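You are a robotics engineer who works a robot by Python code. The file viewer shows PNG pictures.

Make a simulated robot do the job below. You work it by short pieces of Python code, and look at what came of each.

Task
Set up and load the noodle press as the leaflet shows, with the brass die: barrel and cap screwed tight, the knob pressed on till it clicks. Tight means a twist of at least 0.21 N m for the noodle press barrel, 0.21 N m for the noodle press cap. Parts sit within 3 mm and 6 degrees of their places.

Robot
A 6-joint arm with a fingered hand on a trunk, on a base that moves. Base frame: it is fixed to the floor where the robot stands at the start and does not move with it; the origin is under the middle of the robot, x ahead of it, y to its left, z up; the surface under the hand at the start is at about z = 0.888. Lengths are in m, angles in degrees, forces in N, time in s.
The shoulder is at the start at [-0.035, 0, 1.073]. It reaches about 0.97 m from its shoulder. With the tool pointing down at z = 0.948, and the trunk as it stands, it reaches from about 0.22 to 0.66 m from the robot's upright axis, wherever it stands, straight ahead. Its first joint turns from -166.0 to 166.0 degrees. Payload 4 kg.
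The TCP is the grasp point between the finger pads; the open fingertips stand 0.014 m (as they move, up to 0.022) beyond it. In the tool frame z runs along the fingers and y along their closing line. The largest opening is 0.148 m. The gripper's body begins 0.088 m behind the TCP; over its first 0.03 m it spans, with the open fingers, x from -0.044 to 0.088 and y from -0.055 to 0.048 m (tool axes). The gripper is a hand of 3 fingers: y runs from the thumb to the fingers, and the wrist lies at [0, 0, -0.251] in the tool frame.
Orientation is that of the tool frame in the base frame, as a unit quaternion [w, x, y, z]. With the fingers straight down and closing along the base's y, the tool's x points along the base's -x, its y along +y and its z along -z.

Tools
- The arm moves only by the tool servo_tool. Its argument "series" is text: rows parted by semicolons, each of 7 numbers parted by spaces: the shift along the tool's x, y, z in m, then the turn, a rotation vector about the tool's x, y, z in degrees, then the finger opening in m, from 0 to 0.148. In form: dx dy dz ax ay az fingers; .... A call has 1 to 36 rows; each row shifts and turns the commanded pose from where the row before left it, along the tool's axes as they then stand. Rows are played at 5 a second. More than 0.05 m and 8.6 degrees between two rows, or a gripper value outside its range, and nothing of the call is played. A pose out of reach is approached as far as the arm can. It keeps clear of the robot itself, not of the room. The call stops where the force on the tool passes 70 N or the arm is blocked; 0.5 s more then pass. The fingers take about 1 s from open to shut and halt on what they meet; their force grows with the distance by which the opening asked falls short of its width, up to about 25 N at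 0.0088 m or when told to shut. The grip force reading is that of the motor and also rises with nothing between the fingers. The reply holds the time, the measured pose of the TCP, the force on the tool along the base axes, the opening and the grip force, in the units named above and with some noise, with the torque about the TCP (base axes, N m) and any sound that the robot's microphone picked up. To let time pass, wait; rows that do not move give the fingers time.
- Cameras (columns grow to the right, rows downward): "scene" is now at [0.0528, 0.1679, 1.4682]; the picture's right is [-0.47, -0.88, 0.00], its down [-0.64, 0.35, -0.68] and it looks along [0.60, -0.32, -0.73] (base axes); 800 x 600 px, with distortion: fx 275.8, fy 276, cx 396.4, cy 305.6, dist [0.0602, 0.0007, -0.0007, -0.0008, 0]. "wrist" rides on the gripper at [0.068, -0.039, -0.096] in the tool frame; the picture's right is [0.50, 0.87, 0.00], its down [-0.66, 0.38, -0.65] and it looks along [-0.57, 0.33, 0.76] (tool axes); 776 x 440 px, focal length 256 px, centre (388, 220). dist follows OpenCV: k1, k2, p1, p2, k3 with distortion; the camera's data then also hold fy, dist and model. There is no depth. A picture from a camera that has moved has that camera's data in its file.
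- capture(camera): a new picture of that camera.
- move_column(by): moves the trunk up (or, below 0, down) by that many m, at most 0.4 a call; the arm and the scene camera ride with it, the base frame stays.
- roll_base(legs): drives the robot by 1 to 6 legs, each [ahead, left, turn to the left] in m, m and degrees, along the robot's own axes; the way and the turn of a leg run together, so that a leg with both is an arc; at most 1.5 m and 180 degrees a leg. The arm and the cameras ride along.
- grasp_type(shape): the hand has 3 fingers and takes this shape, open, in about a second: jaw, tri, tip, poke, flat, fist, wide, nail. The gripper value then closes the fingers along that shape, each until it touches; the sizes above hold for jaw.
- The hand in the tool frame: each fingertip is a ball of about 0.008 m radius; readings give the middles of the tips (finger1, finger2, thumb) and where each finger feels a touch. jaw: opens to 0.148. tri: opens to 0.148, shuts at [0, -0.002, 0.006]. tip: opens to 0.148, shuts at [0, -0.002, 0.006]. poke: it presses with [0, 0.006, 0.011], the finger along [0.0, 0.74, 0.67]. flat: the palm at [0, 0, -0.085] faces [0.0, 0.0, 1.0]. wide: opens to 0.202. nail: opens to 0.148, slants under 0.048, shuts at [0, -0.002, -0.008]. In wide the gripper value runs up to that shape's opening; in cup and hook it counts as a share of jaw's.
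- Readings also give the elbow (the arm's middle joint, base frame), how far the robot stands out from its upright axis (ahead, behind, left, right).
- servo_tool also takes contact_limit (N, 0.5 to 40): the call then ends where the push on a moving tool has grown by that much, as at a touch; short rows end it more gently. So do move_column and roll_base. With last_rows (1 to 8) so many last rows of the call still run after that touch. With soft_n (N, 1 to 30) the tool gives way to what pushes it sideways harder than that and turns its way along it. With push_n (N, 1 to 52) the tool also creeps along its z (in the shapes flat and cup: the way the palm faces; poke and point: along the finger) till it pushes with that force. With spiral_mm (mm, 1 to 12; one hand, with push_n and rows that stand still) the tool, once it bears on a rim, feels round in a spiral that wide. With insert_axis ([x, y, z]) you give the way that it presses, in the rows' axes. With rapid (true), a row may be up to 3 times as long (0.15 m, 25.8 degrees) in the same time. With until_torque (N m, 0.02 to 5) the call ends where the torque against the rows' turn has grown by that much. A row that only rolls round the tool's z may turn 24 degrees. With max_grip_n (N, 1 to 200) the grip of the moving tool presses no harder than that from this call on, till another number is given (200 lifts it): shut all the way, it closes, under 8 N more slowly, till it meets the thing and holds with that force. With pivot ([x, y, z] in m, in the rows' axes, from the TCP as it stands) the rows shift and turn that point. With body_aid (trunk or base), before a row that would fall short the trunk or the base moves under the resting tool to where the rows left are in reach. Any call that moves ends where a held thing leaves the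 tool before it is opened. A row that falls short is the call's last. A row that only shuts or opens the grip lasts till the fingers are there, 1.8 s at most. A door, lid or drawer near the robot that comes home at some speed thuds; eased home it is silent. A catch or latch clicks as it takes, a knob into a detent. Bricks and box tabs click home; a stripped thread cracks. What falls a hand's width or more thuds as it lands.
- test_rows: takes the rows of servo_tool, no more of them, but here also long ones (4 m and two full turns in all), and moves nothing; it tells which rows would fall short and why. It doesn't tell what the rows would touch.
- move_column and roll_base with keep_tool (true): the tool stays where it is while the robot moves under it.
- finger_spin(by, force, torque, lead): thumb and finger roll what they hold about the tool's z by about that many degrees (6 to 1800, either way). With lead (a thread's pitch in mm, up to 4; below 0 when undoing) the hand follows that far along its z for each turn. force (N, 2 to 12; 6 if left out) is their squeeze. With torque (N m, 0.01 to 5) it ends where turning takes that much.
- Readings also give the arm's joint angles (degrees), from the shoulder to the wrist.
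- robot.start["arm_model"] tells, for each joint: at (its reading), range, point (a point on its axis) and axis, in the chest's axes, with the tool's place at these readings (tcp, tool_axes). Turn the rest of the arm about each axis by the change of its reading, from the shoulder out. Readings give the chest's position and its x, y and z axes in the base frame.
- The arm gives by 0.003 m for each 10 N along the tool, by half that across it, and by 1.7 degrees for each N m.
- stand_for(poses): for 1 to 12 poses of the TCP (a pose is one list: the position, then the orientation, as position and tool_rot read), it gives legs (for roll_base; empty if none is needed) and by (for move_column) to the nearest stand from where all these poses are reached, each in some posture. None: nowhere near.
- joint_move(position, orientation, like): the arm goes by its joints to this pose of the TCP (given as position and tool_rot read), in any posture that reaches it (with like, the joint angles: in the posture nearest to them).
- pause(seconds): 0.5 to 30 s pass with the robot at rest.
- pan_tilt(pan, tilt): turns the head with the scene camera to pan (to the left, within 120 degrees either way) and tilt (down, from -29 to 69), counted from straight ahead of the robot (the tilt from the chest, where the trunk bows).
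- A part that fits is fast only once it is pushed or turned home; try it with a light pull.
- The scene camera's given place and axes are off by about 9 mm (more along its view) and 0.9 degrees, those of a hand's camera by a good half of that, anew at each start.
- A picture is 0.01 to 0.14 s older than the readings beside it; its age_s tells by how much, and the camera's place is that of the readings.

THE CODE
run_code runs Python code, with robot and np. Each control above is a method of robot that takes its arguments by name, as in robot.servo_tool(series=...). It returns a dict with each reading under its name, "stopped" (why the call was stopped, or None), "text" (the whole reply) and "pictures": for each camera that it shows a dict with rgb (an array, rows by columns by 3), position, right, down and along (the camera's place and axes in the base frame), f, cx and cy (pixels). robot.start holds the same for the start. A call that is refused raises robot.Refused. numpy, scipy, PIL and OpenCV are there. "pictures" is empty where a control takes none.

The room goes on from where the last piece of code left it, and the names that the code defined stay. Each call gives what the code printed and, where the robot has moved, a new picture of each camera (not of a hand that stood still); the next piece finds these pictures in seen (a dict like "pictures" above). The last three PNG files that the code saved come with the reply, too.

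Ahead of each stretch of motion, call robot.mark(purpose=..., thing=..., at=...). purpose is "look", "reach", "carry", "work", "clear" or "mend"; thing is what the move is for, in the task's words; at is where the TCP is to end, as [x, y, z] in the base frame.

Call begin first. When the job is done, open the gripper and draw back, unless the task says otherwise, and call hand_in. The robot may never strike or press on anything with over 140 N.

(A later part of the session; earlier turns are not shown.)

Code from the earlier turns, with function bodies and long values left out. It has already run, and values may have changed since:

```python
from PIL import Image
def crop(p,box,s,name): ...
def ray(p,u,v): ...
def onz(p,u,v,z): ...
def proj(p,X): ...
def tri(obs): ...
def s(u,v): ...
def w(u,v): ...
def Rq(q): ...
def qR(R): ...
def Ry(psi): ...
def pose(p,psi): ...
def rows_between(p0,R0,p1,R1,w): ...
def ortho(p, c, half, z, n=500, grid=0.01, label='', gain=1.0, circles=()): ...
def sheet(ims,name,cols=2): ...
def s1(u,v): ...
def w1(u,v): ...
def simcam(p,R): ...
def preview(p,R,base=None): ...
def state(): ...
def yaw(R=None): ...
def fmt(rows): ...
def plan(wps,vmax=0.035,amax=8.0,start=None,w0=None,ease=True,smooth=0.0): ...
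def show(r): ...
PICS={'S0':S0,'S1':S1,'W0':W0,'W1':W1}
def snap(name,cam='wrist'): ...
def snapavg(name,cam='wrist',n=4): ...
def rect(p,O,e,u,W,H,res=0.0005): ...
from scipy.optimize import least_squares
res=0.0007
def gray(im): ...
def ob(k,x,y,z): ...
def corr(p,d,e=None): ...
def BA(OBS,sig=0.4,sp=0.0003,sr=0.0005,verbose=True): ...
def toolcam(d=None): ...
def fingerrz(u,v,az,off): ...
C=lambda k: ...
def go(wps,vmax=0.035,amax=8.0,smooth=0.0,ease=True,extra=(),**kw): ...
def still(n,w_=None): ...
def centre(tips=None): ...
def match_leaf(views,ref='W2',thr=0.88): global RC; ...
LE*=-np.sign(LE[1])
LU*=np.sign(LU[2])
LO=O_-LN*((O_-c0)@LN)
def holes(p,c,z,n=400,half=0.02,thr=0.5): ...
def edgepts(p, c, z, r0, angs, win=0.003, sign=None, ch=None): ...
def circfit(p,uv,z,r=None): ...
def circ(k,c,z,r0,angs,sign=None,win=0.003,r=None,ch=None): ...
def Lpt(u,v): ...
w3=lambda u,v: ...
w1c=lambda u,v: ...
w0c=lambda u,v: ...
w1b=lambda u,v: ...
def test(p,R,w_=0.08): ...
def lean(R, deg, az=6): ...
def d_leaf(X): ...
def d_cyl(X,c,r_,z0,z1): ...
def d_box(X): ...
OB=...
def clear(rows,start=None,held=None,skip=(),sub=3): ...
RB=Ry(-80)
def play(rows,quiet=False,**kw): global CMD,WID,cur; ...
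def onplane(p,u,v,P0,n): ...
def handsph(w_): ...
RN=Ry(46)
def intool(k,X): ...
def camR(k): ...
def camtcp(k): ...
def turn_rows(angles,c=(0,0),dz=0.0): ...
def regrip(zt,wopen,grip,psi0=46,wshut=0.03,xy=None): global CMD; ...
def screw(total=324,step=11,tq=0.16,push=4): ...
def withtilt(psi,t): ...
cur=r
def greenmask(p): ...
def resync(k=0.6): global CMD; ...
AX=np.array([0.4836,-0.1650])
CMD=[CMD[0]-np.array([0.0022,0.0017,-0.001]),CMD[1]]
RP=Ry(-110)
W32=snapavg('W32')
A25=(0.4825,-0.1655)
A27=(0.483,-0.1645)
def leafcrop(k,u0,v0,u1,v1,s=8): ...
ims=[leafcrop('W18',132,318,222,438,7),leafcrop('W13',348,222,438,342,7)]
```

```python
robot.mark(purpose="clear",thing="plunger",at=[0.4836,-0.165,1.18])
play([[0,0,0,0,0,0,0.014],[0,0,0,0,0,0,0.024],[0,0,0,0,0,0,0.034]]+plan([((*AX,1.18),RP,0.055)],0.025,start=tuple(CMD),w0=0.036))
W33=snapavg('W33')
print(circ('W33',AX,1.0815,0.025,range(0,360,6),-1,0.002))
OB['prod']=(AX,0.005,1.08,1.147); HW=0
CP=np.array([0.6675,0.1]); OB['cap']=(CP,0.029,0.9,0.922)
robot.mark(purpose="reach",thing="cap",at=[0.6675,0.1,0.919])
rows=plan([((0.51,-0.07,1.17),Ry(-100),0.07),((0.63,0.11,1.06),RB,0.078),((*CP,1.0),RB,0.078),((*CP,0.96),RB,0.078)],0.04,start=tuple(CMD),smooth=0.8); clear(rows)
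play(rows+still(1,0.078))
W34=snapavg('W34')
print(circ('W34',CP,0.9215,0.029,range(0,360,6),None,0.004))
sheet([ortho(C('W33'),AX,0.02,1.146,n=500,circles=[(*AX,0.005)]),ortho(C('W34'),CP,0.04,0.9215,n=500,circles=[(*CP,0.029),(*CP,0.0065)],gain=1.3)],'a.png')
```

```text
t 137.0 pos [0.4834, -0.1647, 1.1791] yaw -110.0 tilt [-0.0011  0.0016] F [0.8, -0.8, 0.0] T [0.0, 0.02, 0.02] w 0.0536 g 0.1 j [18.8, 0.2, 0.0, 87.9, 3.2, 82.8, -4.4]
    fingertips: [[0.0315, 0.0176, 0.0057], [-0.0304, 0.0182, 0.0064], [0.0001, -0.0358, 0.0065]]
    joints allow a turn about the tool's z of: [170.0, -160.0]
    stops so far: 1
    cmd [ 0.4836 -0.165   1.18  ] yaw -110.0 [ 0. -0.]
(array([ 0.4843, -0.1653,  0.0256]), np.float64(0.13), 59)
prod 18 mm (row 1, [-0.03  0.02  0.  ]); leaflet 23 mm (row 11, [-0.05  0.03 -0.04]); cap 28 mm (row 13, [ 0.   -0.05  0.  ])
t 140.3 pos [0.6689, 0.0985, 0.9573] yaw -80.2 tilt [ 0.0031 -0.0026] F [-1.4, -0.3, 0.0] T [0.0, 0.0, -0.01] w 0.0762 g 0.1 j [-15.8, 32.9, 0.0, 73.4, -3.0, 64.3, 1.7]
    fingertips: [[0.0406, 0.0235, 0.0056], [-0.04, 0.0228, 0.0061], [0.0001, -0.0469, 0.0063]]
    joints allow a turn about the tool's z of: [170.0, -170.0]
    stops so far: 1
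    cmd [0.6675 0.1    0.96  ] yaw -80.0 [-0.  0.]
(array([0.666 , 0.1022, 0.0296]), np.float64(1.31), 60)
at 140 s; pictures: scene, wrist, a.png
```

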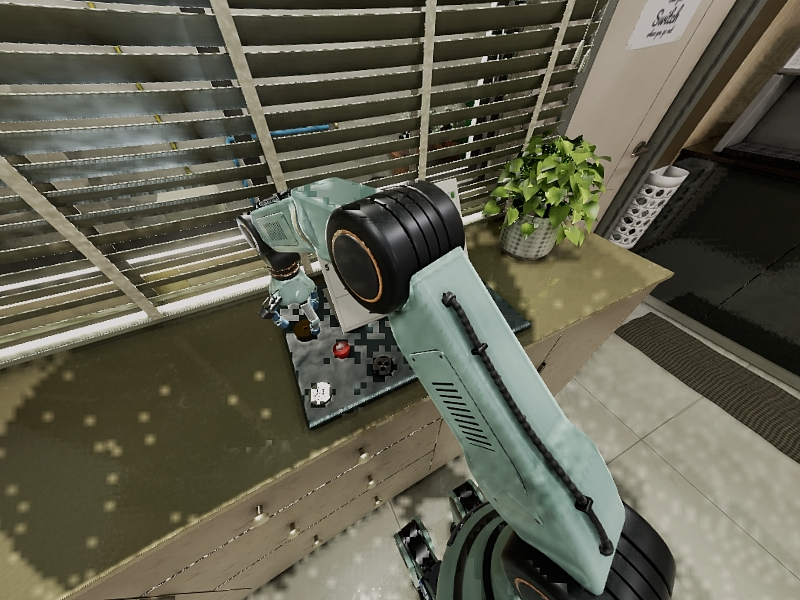

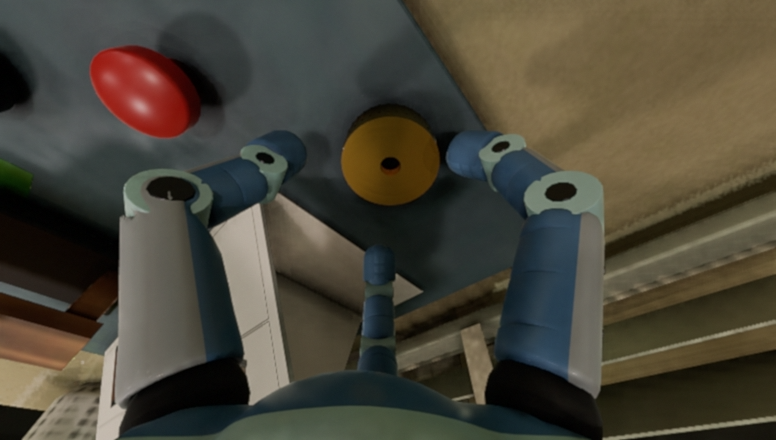

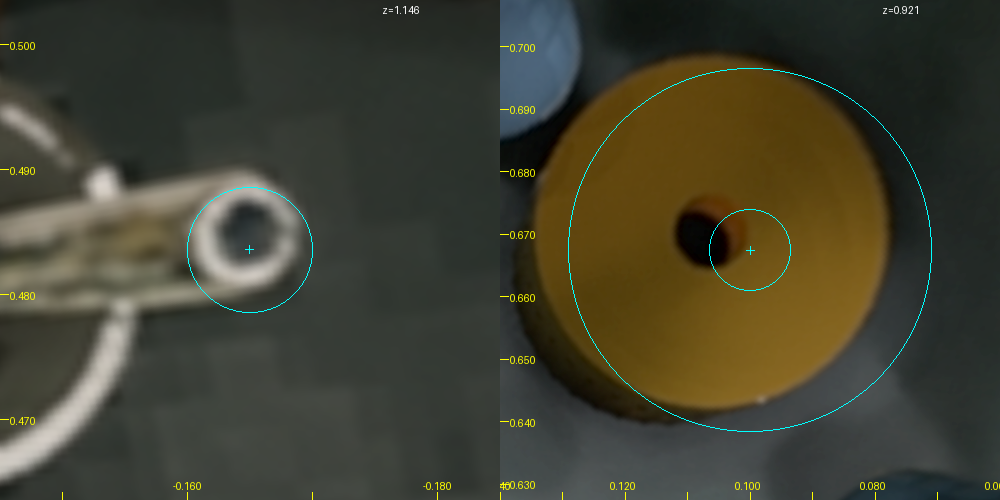

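```python
CP=np.array([0.6705,0.106])
for z in (0.918,0.9215):
    for k in ('W34','W9','W22','W3'): print(z,k,circ(k,CP,z,0.0285,range(0,360,6),None,0.003))
sheet([ortho(C(k),CP,0.04,0.92,n=450,circles=[(*CP,0.0285),(*CP,0.006)],gain=1.5,label=k) for k in ('W9','W22','W3')],'a.png',3)
```

```text
0.918 W34 (array([0.6717, 0.1048, 0.0289]), np.float64(0.04), 60)
0.918 W9 (array([0.6721, 0.1038, 0.0292]), np.float64(0.23), 60)
0.918 W22 (array([0.6693, 0.1048, 0.0284]), np.float64(0.31), 60)
0.918 W3 (array([0.6693, 0.106 , 0.0295]), np.float64(1.46), 60)
0.9215 W34 (array([0.6704, 0.1062, 0.0282]), np.float64(0.04), 60)
0.9215 W9 (array([0.6724, 0.1047, 0.0289]), np.float64(0.1), 60)
0.9215 W22 (array([0.6683, 0.1054, 0.0285]), np.float64(1.01), 60)
0.9215 W3 (array([0.6685, 0.1049, 0.0286]), np.float64(1.04), 60)
at 140 s; pictures: a.png
```

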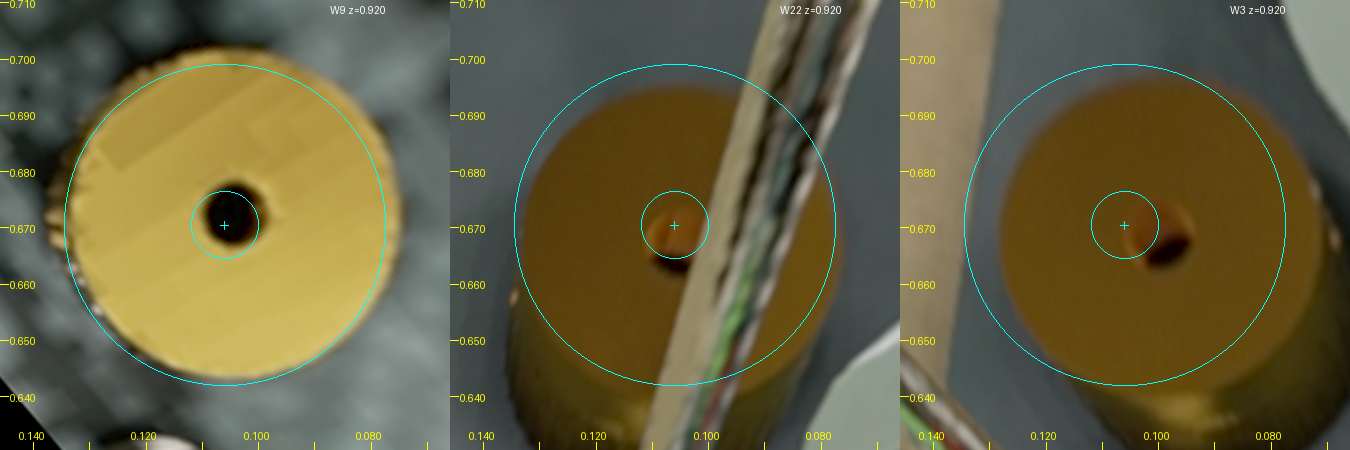

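```python
CP=np.array([0.6712,0.1053]); OB['cap']=(CP,0.029,0.9,0.921); resync(0.7)
rows=plan([((*CP,0.94),RB,0.076),((*CP,0.919),RB,0.074)],0.012,start=tuple(CMD)); clear(rows)
play(rows+still(1,0.074))
W35=snapavg('W35'); t=camtcp('W35'); print(t)
for z in (0.918,0.92,0.922): print(z,circ('W35',CP,z,0.0285,range(0,360,6),None,0.003))
```

```text
mat 4 mm (row 5, [0.04 0.02 0.  ]); cap 5 mm (row 5, [-0.04  0.02  0.  ]); leaflet 30 mm (row 0, [-0.05  0.03 -0.05]); knob 37 mm (row 5, [ 0.   -0.06 -0.02])
t 141.9 pos [0.6717, 0.1063, 0.9188] yaw -80.2 tilt [ 0.0031 -0.0026] F [0.4, -0.9, -0.1] T [-0.01, -0.01, -0.04] w 0.0746 g 0.0 j [-16.2, 36.1, 0.0, 74.4, -3.3, 60.2, 2.5]
    fingertips: [[0.0386, 0.0226, 0.006], [-0.0395, 0.0238, 0.0057], [0.0003, -0.0467, 0.0067]]
    joints allow a turn about the tool's z of: [170.0, -170.0]
    stops so far: 1
    cmd [0.6712 0.1053 0.919 ] yaw -80.0 [-0. -0.]
[0.6709 0.105  0.9186]
0.918 (array([0.6718, 0.1043, 0.029 ]), np.float64(0.07), 60)
0.92 (array([0.6708, 0.1056, 0.0283]), np.float64(0.09), 60)
0.922 (array([0.6699, 0.1068, 0.0278]), np.float64(0.09), 60)
at 142 s; pictures: scene, wrist
```

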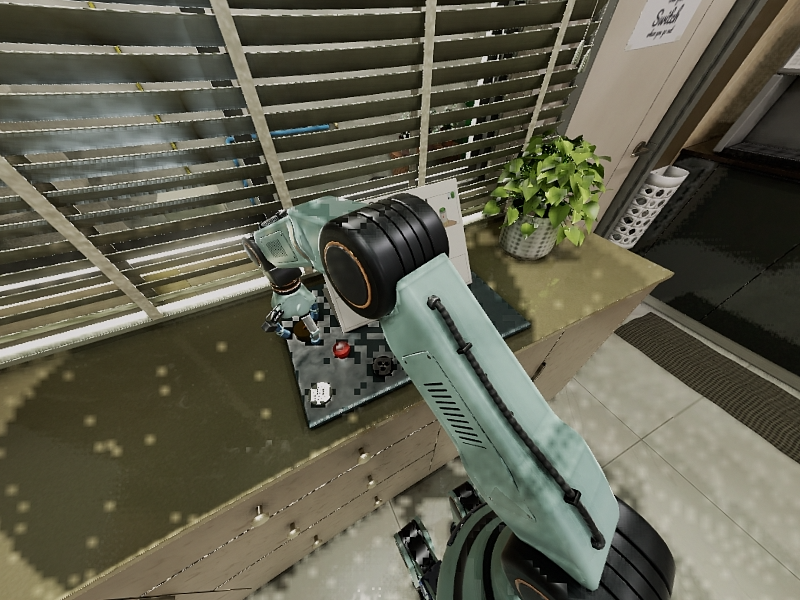

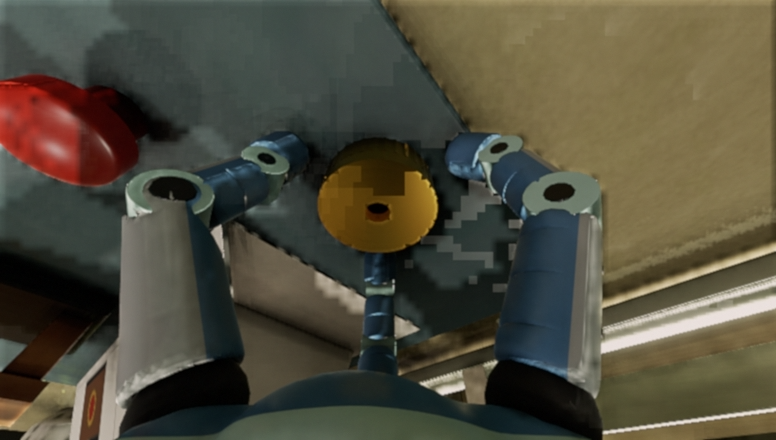

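```python
play([[0,0,0,0,0,0,0.064],[0,0,0,0,0,0,0.056],[0,0,0,0,0,0,0.04],[0,0,0,0,0,0,0.04]],max_grip_n=15); print(centre())
W36=snapavg('W36')
if 0.052<cur['width']<0.06 and cur['gripper_force']>10:
    OB.pop('cap'); HW=0.057
    held=np.array([[0.023*np.cos(a),0.023*np.sin(a),0.013,0.006] for a in np.radians(np.arange(0,360,30))]+[[0,0,0.013,0.006]])
    robot.mark(purpose="carry",thing="cap",at=[0.484,-0.165,1.10])
    p0=CMD[0]
    rows=plan([((p0[0],p0[1],0.96),RB,0.04),((0.63,0.10,1.07),Ry(-60),0.04),((0.55,0.02,1.18),Ry(-15),0.04),((0.50,-0.10,1.205),Ry(25),0.04),((*AX,1.20),Ry(46),0.04),((*AX,1.182),Ry(46),0.04)],0.035,8.3,start=tuple(CMD),smooth=0.7); clear(rows,held=held)
    play(rows+still(2)); print(centre())
    W37=snapavg('W37'); S37=snap('S37','scene'); t=camtcp('W37'); print(t)
    print('cap',circ('W37',t[:2],t[2]+0.0005,0.0285,range(0,360,6),None,0.003))
    sheet([Image.fromarray((255*(p['rgb']/255.)**0.8).astype(np.uint8)).crop((300,50,460,270)).resize((640,880),Image.BICUBIC) for p in (W36,W37)],'a.png')
    crop(S37,(400,200,490,330),8,'b.png')
```

```text
t 143.4 pos [0.6725, 0.1062, 0.9188] yaw -79.9 tilt [-0.0044  0.001 ] F [0.0, -0.3, 0.7] T [-0.04, 0.01, 0.03] w 0.0582 g 14.7 j [-16.2, 36.2, 0.0, 74.0, -3.0, 60.7, 1.9]
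    mean force: [0.45, -0.32, 0.0]
    fingertips: [[0.0286, 0.0161, 0.005], [-0.0305, 0.0164, 0.0051], [-0.0006, -0.0339, 0.004]]
    touch: [[0.0242, 0.0142, 0.0052], [-0.0266, 0.0136, 0.0057], [-0.0011, -0.0294, 0.0055]]
    joints allow a turn about the tool's z of: [170.0, -170.0]
    stops so far: 1
    cmd [0.6712 0.1053 0.919 ] yaw -80.0 [-0. -0.]
(array([-0.001 , -0.0001]), np.float64(0.033782106679109206))
mat 4 mm (row 0, [0.02 0.   0.01]); prod 16 mm (row 19, [0.   0.   0.01]); leaflet 35 mm (row 2, [-0.05  0.03 -0.04])
t 147.9 pos [0.4836, -0.1649, 1.1835] yaw 46.2 tilt [-0.0016  0.0037] F [0.2, 0.4, -0.9] T [-0.02, 0.05, -0.01] w 0.0576 g 15.2 j [18.9, 0.3, 0.0, 86.9, 3.3, 83.8, -160.6]
    mean force: [-0.17, 0.27, -2.16]
    fingertips: [[0.0283, 0.016, 0.0041], [-0.0305, 0.0164, 0.0051], [-0.0006, -0.0366, 0.0035]]
    touch: [[0.0246, 0.0135, 0.0051], [-0.0262, 0.014, 0.0059], [-0.0014, -0.0288, 0.0062]]
    joints allow a turn about the tool's z of: [330.0, -10.0]
    stops so far: 1
    cmd [ 0.4836 -0.165   1.182 ] yaw 46.0 [0. 0.]
(array([-0.0012, -0.002 ]), np.float64(0.03458769308795011))
[ 0.4839 -0.1636  1.1825]
cap (array([ 0.4836, -0.1662,  0.0279]), np.float64(0.22), 60)
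at 148 s; pictures: scene, wrist, a.png, b.png
```

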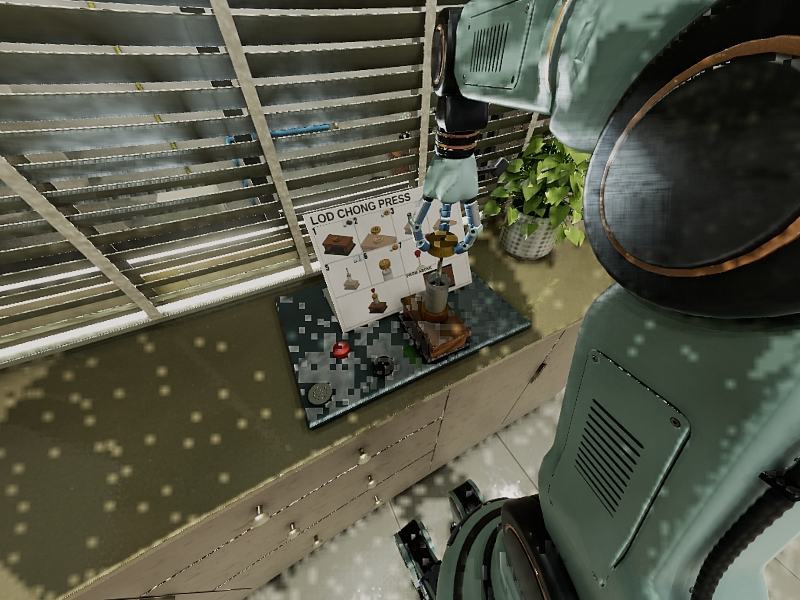

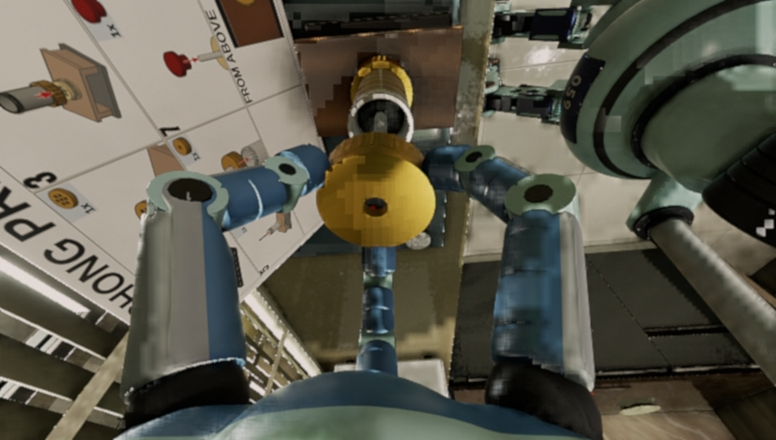

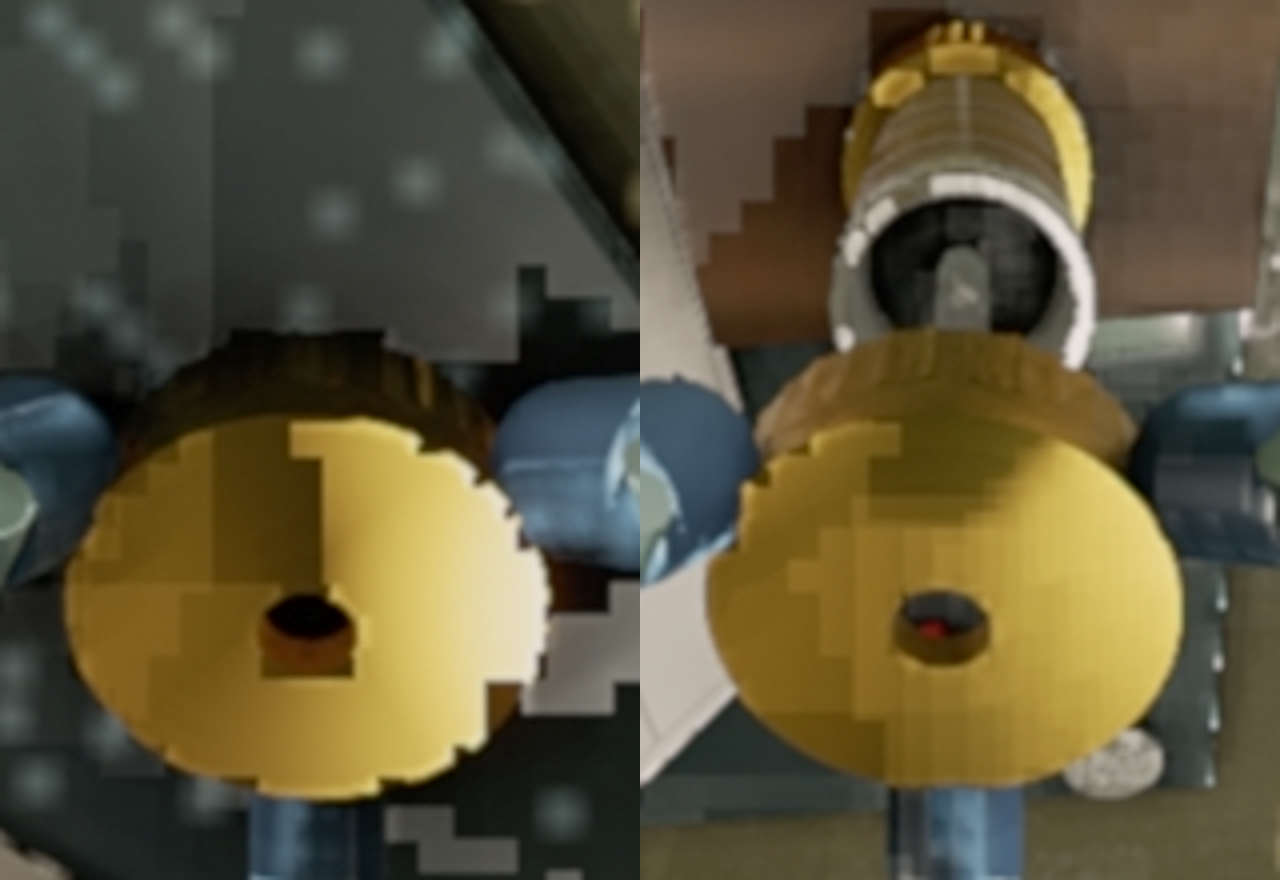

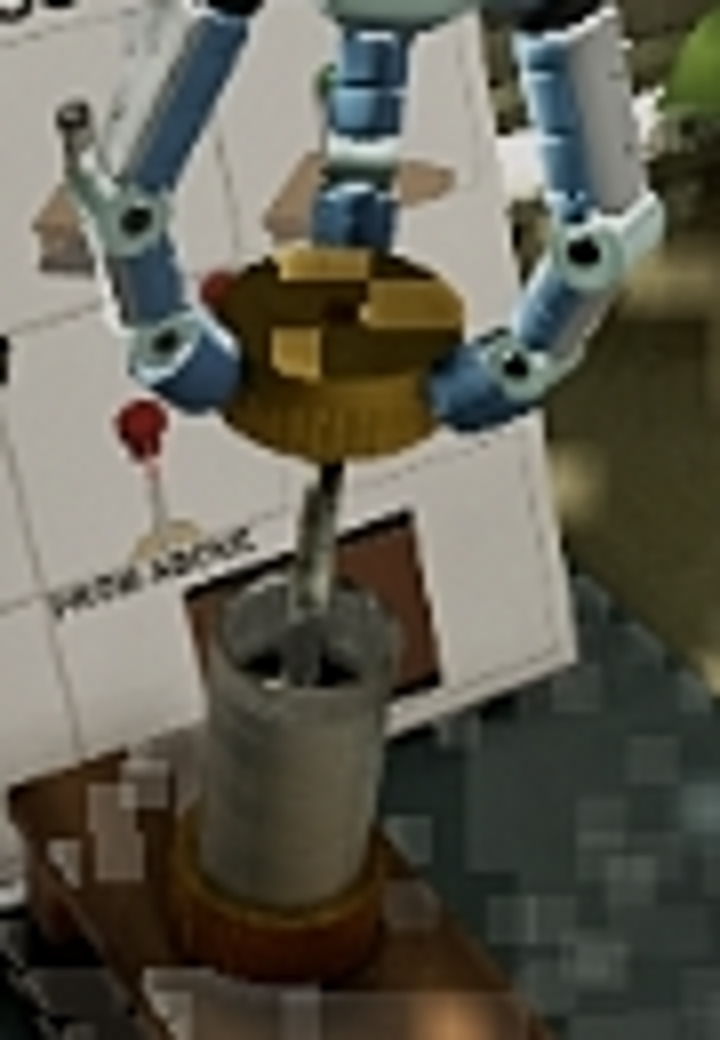

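```python
def fitring(k,c,z,rings,zprior=None):
    p=C(k); data=[]
    for r0,angs,win,sign,ch in rings: data.append((r0,edgepts(p,c,z,r0,angs,win,sign,ch)))
    def f(x):
        n=np.array([x[3],x[4],1.]); out=[]
        for j,(r0,uv) in enumerate(data):
            X=np.array([onplane(p,u,v,x[:3],n) for u,v in uv]); out.append((np.linalg.norm(X-x[:3],axis=1)-x[5+j])/0.0002)
        out.append([(x[5]-rings[0][0])/0.00005])
        return np.concatenate(out)
    s_=least_squares(f,np.r_[c[0],c[1],z,0,0,[r_[0] for r_ in rings]],loss='cauchy',x_scale=0.001)
    return s_.x
for k in ('W35','W36','W37'):
    t=camtcp(k); c0_=t[:2] if k!='W37' else (0.4836,-0.1660)
    x=fitring(k,c0_,t[2]+0.0005,[(0.0286,range(0,360,4),0.002,None,None),(0.006,range(0,360,10),0.0015,1,None)])
    print(k,x,'tilt deg',np.degrees(x[3:5]),'in tool',intool(k,x[:3]),'tool tilt',np.degrees(camR(k).apply([0,0,-1])[:2]))
a=circ('W37',AX,1.0815,0.022,range(256-80,256+80,4),1,0.002,r=0.022); print('barrel in',a)
a=circ('W37',AX,1.0815,0.0252,range(256-110,256+110,4),-1,0.002,r=0.0253); print('barrel out',a)
sheet([ortho(C('W37'),AX,0.04,1.0815,n=600,circles=[(*AX,0.0221),(*AX,0.025)]),ortho(C('W37'),AX,0.04,x[2],n=600,circles=[(*x[:2],0.0286),(*x[:2],0.006)])],'a.png')
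```

```text
W35 [ 0.6712  0.1051  0.9192  0.0009 -0.0009  0.0286  0.0059] tilt deg [ 0.0526 -0.0513] in tool [ 0.      0.0003 -0.0007] tool tilt [-0.0554  0.1112]
W36 [ 0.6705  0.1061  0.9193 -0.0115  0.005   0.0286  0.006 ] tilt deg [-0.659   0.2878] in tool [ 0.0008 -0.0008  0.0003] tool tilt [ 0.2203 -0.0084]
W37 [ 0.4613 -0.2385  1.2782  0.0077 -0.0162  0.0001  0.    ] tilt deg [ 0.4399 -0.9303] in tool [ 0.0696 -0.0352 -0.096 ] tool tilt [ 0.1734 -0.2301]
barrel in (array([ 0.4835, -0.1645,  0.022 ]), np.float64(0.11), 40)
barrel out (array([ 0.4834, -0.1645,  0.0252]), np.float64(0.16), 55)
at 148 s; pictures: a.png
```

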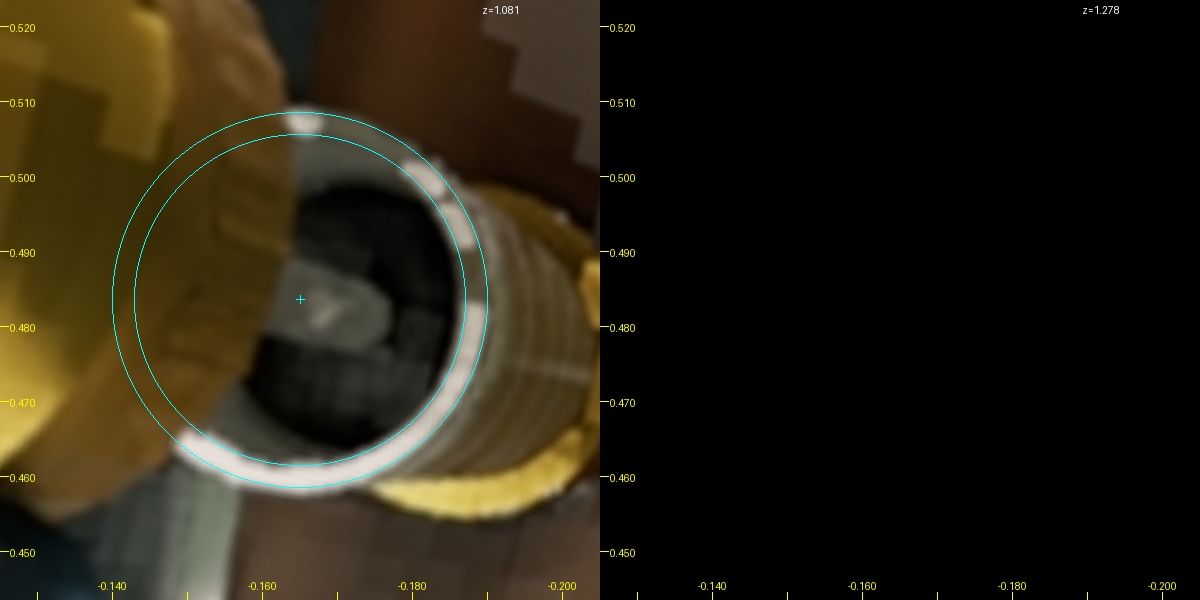

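```python
def fitring(k,c,z,rings):
    p=C(k); data=[]
    for r0,angs,win,sign,ch in rings: data.append((r0,edgepts(p,c,z,r0,angs,win,sign,ch)))
    def f(x):
        n=np.array([x[3],x[4],1.]); out=[]
        for j,(r0,uv) in enumerate(data):
            X=np.array([onplane(p,u,v,x[:3],n) for u,v in uv]); out.append((np.linalg.norm(X-x[:3],axis=1)-r0)/0.0002)
        return np.concatenate(out)
    s_=least_squares(f,np.r_[c[0],c[1],z,0,0],loss='soft_l1',x_scale=[.001,.001,.001,.02,.02]); s_=least_squares(f,s_.x,loss='cauchy',x_scale=[.001,.001,.001,.02,.02])
    return s_.x
k='W37'; t=camtcp(k)
x=fitring(k,(0.4838,-0.1650),t[2]-0.0015,[(0.0286,range(0,360,4),0.002,None,None),(0.006,range(0,360,10),0.0012,1,None)])
print(k,x,'tilt deg',np.degrees(x[3:5]),'in tool',intool(k,x[:3]),t)
sheet([ortho(C('W37'),AX,0.04,x[2],n=700,circles=[(*x[:2],0.0286),(*x[:2],0.006)])],'a.png',1)
```

```text
W37 [ 0.4844 -0.1652  1.1808  0.0202 -0.008 ] tilt deg [ 1.1597 -0.4573] in tool [ 0.0008 -0.0014  0.0016] [ 0.4839 -0.1636  1.1825]
at 148 s; pictures: a.png
```

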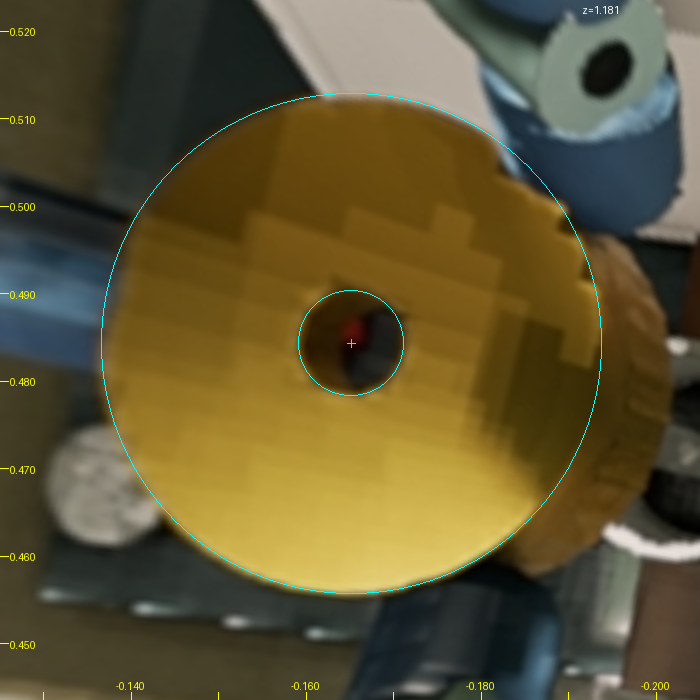

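```python
CMD=[CMD[0]-np.array([-0.0005,0.0009,0]),CMD[1]]
go([((*AX,1.163),RN,0.04)],vmax=0.015)
go([((*AX,1.144),RN,0.04)],vmax=0.003,ease=False,contact_limit=3)
if not cur['stopped']: go([((*AX,1.108),RN,0.04)],vmax=0.005,ease=False,contact_limit=3)
if not cur['stopped']: go([((*AX,1.088),RN,0.04)],vmax=0.002,ease=False,contact_limit=4)
W38=snapavg('W38'); S38=snap('S38','scene'); crop(W38,(300,50,460,330),3.5,'a.png'); crop(S38,(400,220,490,340),8,'b.png')
t=camtcp('W38'); x=fitring('W38',t[:2]+[0.0005,-0.0014],t[2]-0.0015,[(0.0286,range(0,360,4),0.002,None,None)]); print(x,np.degrees(x[3:5]),t)
```

```text
t 149.0 pos [0.4834, -0.1639, 1.1641] yaw 45.9 tilt [-0.0023  0.0055] F [-0.7, 0.0, -2.1] T [0.01, -0.04, -0.02] w 0.0576 g 15.4 j [18.7, 0.3, 0.0, 90.2, 3.3, 80.5, -160.5]
    fingertips: [[0.0283, 0.016, 0.0041], [-0.0305, 0.0164, 0.0051], [-0.0006, -0.0366, 0.0035]]
    touch: [[0.0239, 0.0128, 0.0054], [-0.0265, 0.0138, 0.0059], [-0.0009, -0.0294, 0.0058]]
    joints allow a turn about the tool's z of: [330.0, -10.0]
    stops so far: 1
    cmd [ 0.4836 -0.165   1.163 ] yaw 46.0 [-0. -0.]
t 150.8 pos [0.4825, -0.1634, 1.1444] yaw 45.9 tilt [-0.0023  0.0055] F [0.5, -0.4, -2.3] T [-0.01, 0.0, 0.02] w 0.0566 g 14.8 j [18.5, 0.5, 0.0, 93.2, 3.3, 77.4, -160.5]
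    fingertips: [[0.0285, 0.0159, 0.0051], [-0.0298, 0.0153, 0.0052], [-0.0006, -0.0366, 0.0035]]
    touch: [[0.0239, 0.0126, 0.0061], [-0.0266, 0.0144, 0.0064], [-0.0002, -0.0295, 0.0059]]
    joints allow a turn about the tool's z of: [330.0, -10.0]
    stops so far: 1
    cmd [ 0.4836 -0.165   1.144 ] yaw 46.0 [ 0. -0.]
t 152.8 pos [0.4832, -0.1632, 1.1082] yaw 45.9 tilt [-0.0023  0.0055] F [-0.5, -0.9, -2.3] T [0.02, -0.01, -0.03] w 0.0566 g 14.9 j [18.1, 1.4, 0.0, 98.0, 3.3, 71.7, -160.4]
    fingertips: [[0.0285, 0.0159, 0.0051], [-0.0298, 0.0153, 0.0052], [-0.0006, -0.0366, 0.0035]]
    touch: [[0.0237, 0.0129, 0.006], [-0.0263, 0.0146, 0.0062], [-0.0004, -0.0302, 0.0061]]
    joints allow a turn about the tool's z of: [330.0, -10.0]
    stops so far: 1
    cmd [ 0.4836 -0.165   1.108 ] yaw 46.0 [-0. -0.]
t 154.0 pos [0.483, -0.1621, 1.1082] yaw 45.9 tilt [-0.0034  0.0029] F [0.0, 0.6, -0.6] T [-0.05, -0.06, 0.03] w 0.0573 g 14.6 j [18.0, 1.3, 0.0, 98.2, 3.3, 71.4, -160.4]
    fingertips: [[0.0296, 0.0159, 0.0047], [-0.0305, 0.017, 0.0053], [-0.0001, -0.0337, 0.0045]]
    touch: [[0.0244, 0.0137, 0.0064], [-0.0253, 0.0145, 0.005], [-0.0004, -0.0305, 0.0059]]
    joints allow a turn about the tool's z of: [330.0, -10.0]
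    stops so far: 1
    stopped in row 3: the force on the tool changed by as much as was asked; the commanded pose now lies on the row's line, as far along as the tool got
    cmd [ 0.4836 -0.165   1.108 ] yaw 46.0 [-0. -0.]
[ 0.4831 -0.1648  1.1049  0.0154  0.0068] [0.8849 0.3892] [ 0.4828 -0.1633  1.1072]
at 154 s; pictures: scene, wrist, a.png, b.png
```

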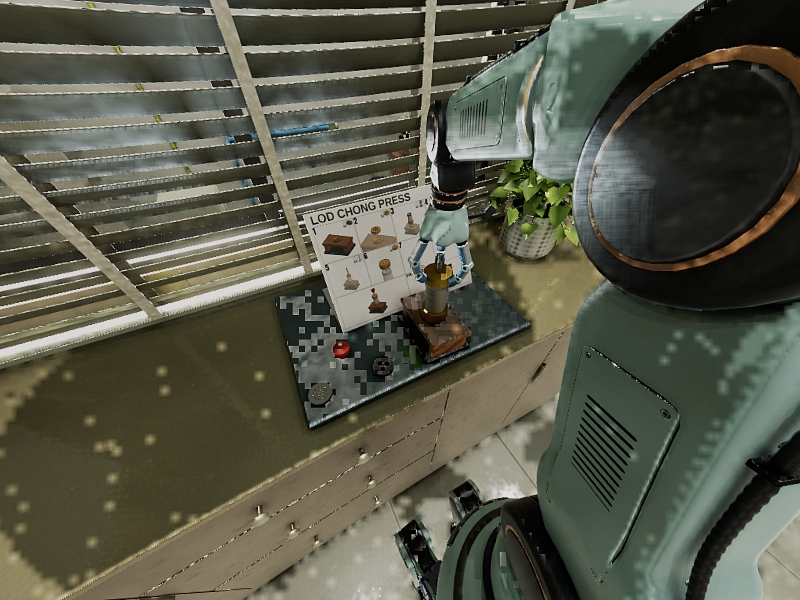

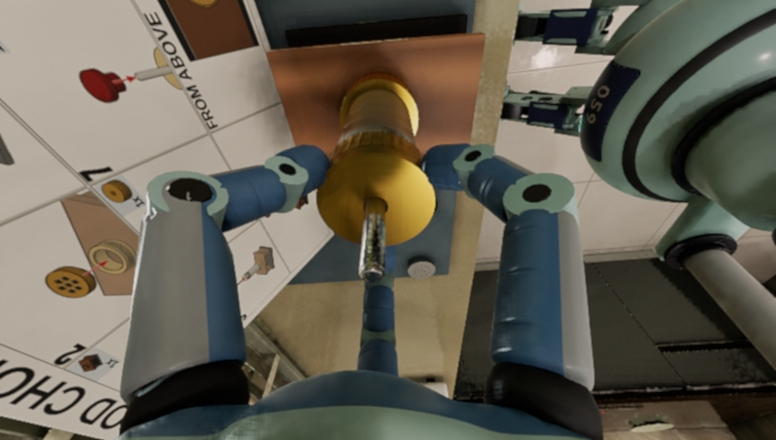

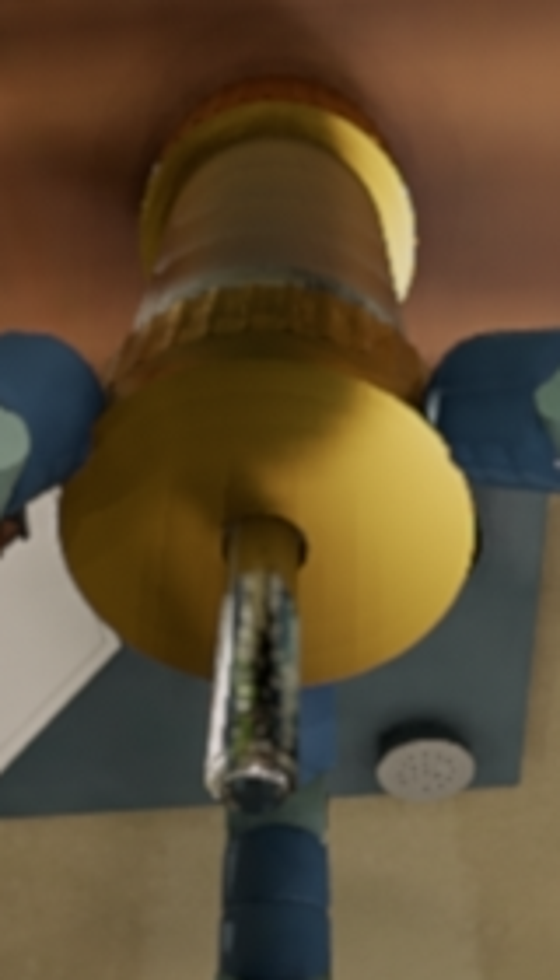

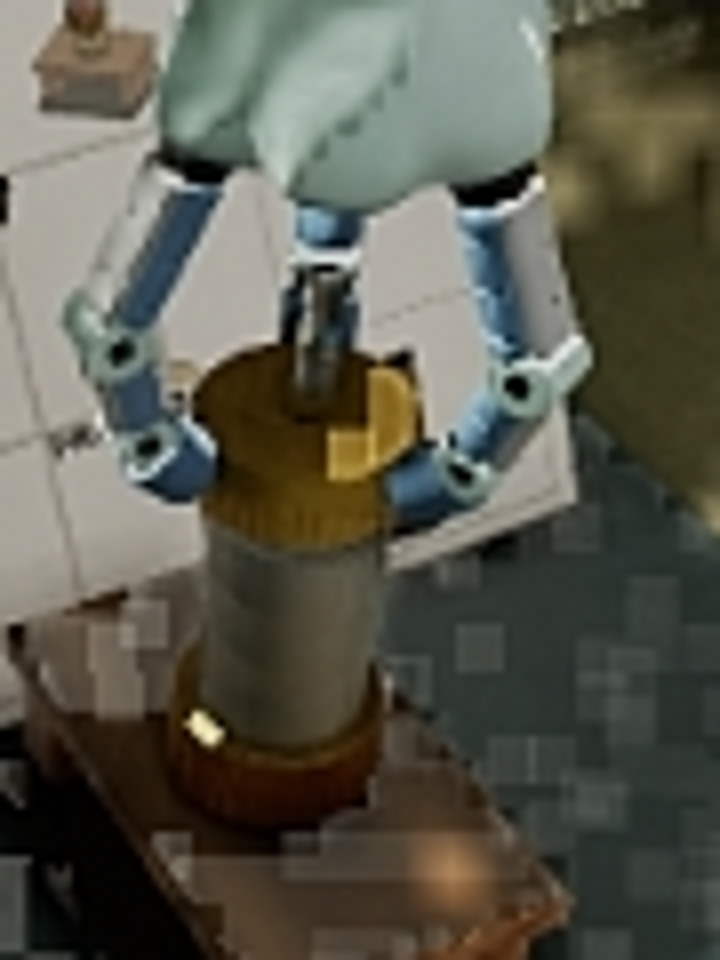

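```python
robot.mark(purpose="work",thing="cap",at=[0.4836,-0.165,1.097])
cc=intool('W38',x[:3]); print(cc)
rows=turn_rows([4]+[8.5]*34+[5],c=cc[:2]*0.8)
play(rows,push_n=4,until_torque=0.16)
W39=snapavg('W39'); S39=snap('S39','scene')
def cappose(k,dz=0.0015):
    t=camtcp(k); x=fitring(k,AX,t[2]-dz,[(0.0286,[a for a in range(0,360,4)],0.0025,None,None)]); print(k,'cap',x[:3],'tilt',np.degrees(x[3:5]),'tcp',t); return x
cappose('W39')
sheet([Image.fromarray(p['rgb']).crop((395,240,480,365)).resize((595,875),Image.BICUBIC) for p in (S38,S39)],'b.png')
```

```text
[ 0.0008 -0.0013  0.0023]
t 161.7 pos [0.4833, -0.1658, 1.1023] yaw 107.6 tilt [ 0.0032 -0.0024] F [2.4, -5.4, 2.1] T [0.02, -0.06, 0.06] w 0.0562 g 15.3 j [18.1, 1.4, 0.0, 99.1, 3.0, 70.0, 138.0]
    fingertips: [[0.0296, 0.0159, 0.0047], [-0.0287, 0.0161, 0.0039], [0.0, -0.0341, 0.0055]]
    touch: [[0.0251, 0.0129, 0.005], [-0.0255, 0.014, 0.0056], [0.0003, -0.0293, 0.0052]]
    joints allow a turn about the tool's z of: [30.0, -310.0]
    stops so far: 1
    cmd [ 0.4833 -0.1658  1.1023] yaw 107.6 [ 0.0032 -0.0024]
W39 cap [ 0.4848 -0.1654  1.0984] tilt [ 0.8347 -0.1314] tcp [ 0.4829 -0.1644  1.101 ]
at 162 s; pictures: scene, wrist, b.png
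```

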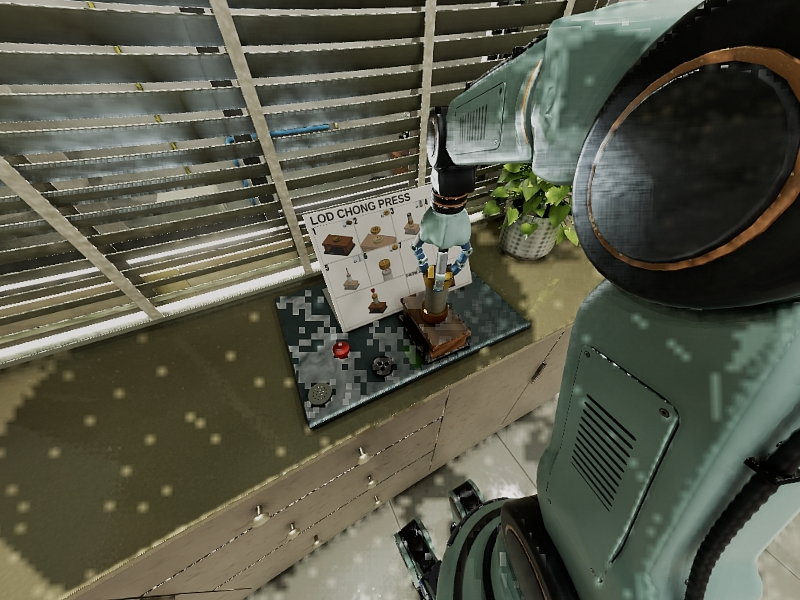

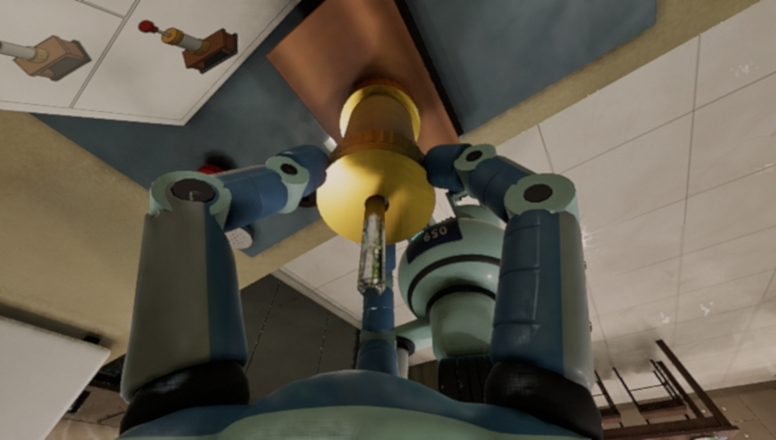

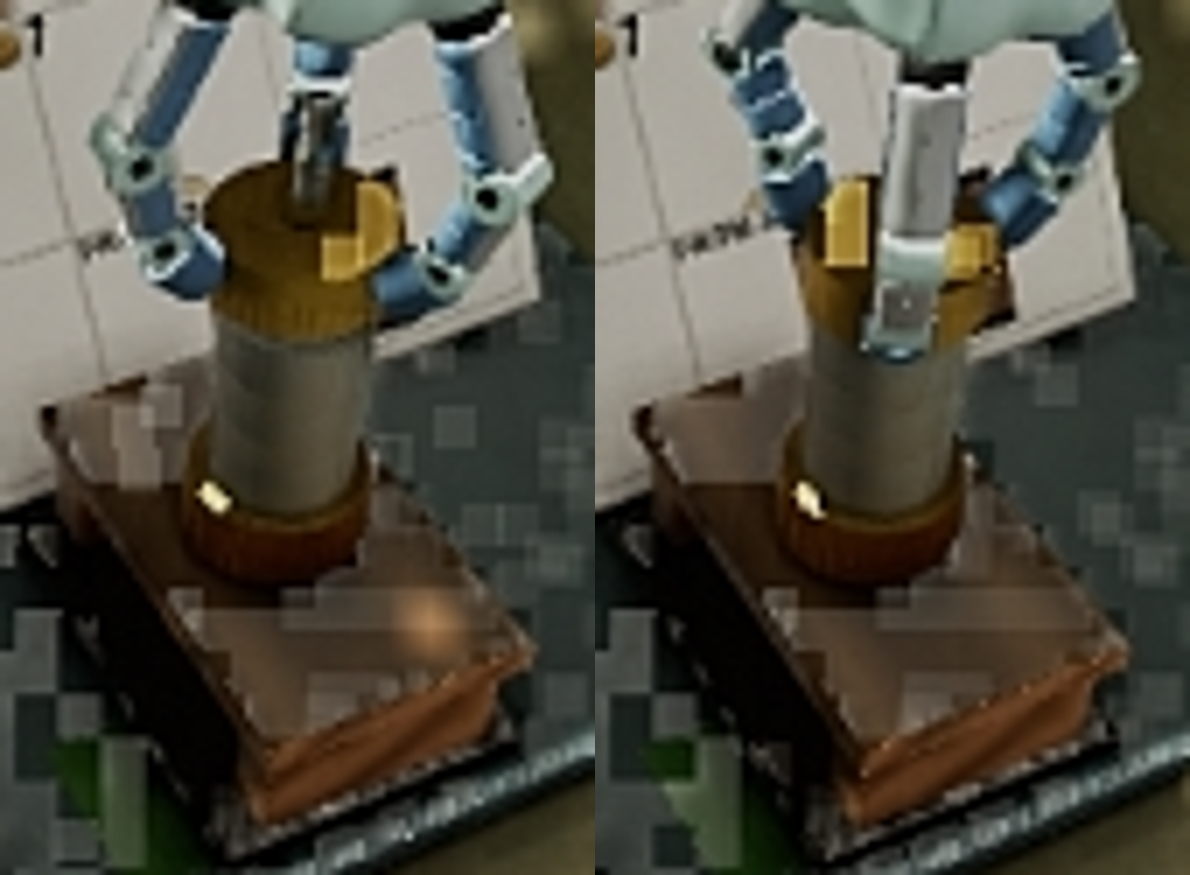

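```python
AX=np.array([0.4838,-0.1651])
CMD=[np.array([0.4832,-0.1645,1.1005]),Ry(yaw())]
regrip(1.097,0.076,15,wshut=0.04); print(centre())
if not cur['stopped']: screw(step=10)
W40=snapavg('W40'); S40=snap('S40','scene'); cappose('W40',0.0)
sheet([Image.fromarray(p['rgb']).crop((395,240,480,365)).resize((595,875),Image.BICUBIC) for p in (S38,S40)],'b.png')
```

```text
t 168.3 pos [0.4821, -0.1621, 1.0962] yaw 46.3 tilt [-0.0045  0.0003] F [-0.1, -0.7, 0.4] T [-0.02, -0.04, 0.03] w 0.0566 g 15.3 j [18.0, 1.7, 0.0, 99.6, 3.0, 69.7, -160.6]
    mean force: [0.6, -0.26, -0.09]
    fingertips: [[0.029, 0.0169, 0.0051], [-0.0272, 0.0171, 0.0056], [-0.0002, -0.0361, 0.0046]]
    touch: [[0.0255, 0.0138, 0.0049], [-0.024, 0.014, 0.0053], [0.0008, -0.0314, 0.0054]]
    joints allow a turn about the tool's z of: [330.0, -10.0]
    stops so far: 1
    cmd [ 0.4838 -0.1651  1.097 ] yaw 46.0 [0. 0.]
(array([ 0.0008, -0.0021]), np.float64(0.03399090098427617))
t 175.5 pos [0.4833, -0.164, 1.0927] yaw 82.3 tilt [-0.0002 -0.0028] F [-0.5, -2.6, 4.3] T [-0.08, -0.07, 0.02] w 0.0572 g 15.1 j [18.0, 1.7, 0.0, 100.1, 3.1, 68.9, 163.4]
    fingertips: [[0.029, 0.0169, 0.0051], [-0.0278, 0.016, 0.0041], [-0.0002, -0.0361, 0.0046]]
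    touch: [[0.0248, 0.014, 0.005], [-0.024, 0.014, 0.0036], [0.0012, -0.0311, 0.0047]]
    joints allow a turn about the tool's z of: [10.0, -330.0]
    stops so far: 1
    cmd [ 0.4833 -0.164   1.0927] yaw 82.3 [-0.0002 -0.0028]
W40 cap [ 0.4834 -0.1658  1.0957] tilt [-1.2347 -0.1611] tcp [ 0.4815 -0.1629  1.0934]
at 176 s; pictures: scene, wrist, b.png
```

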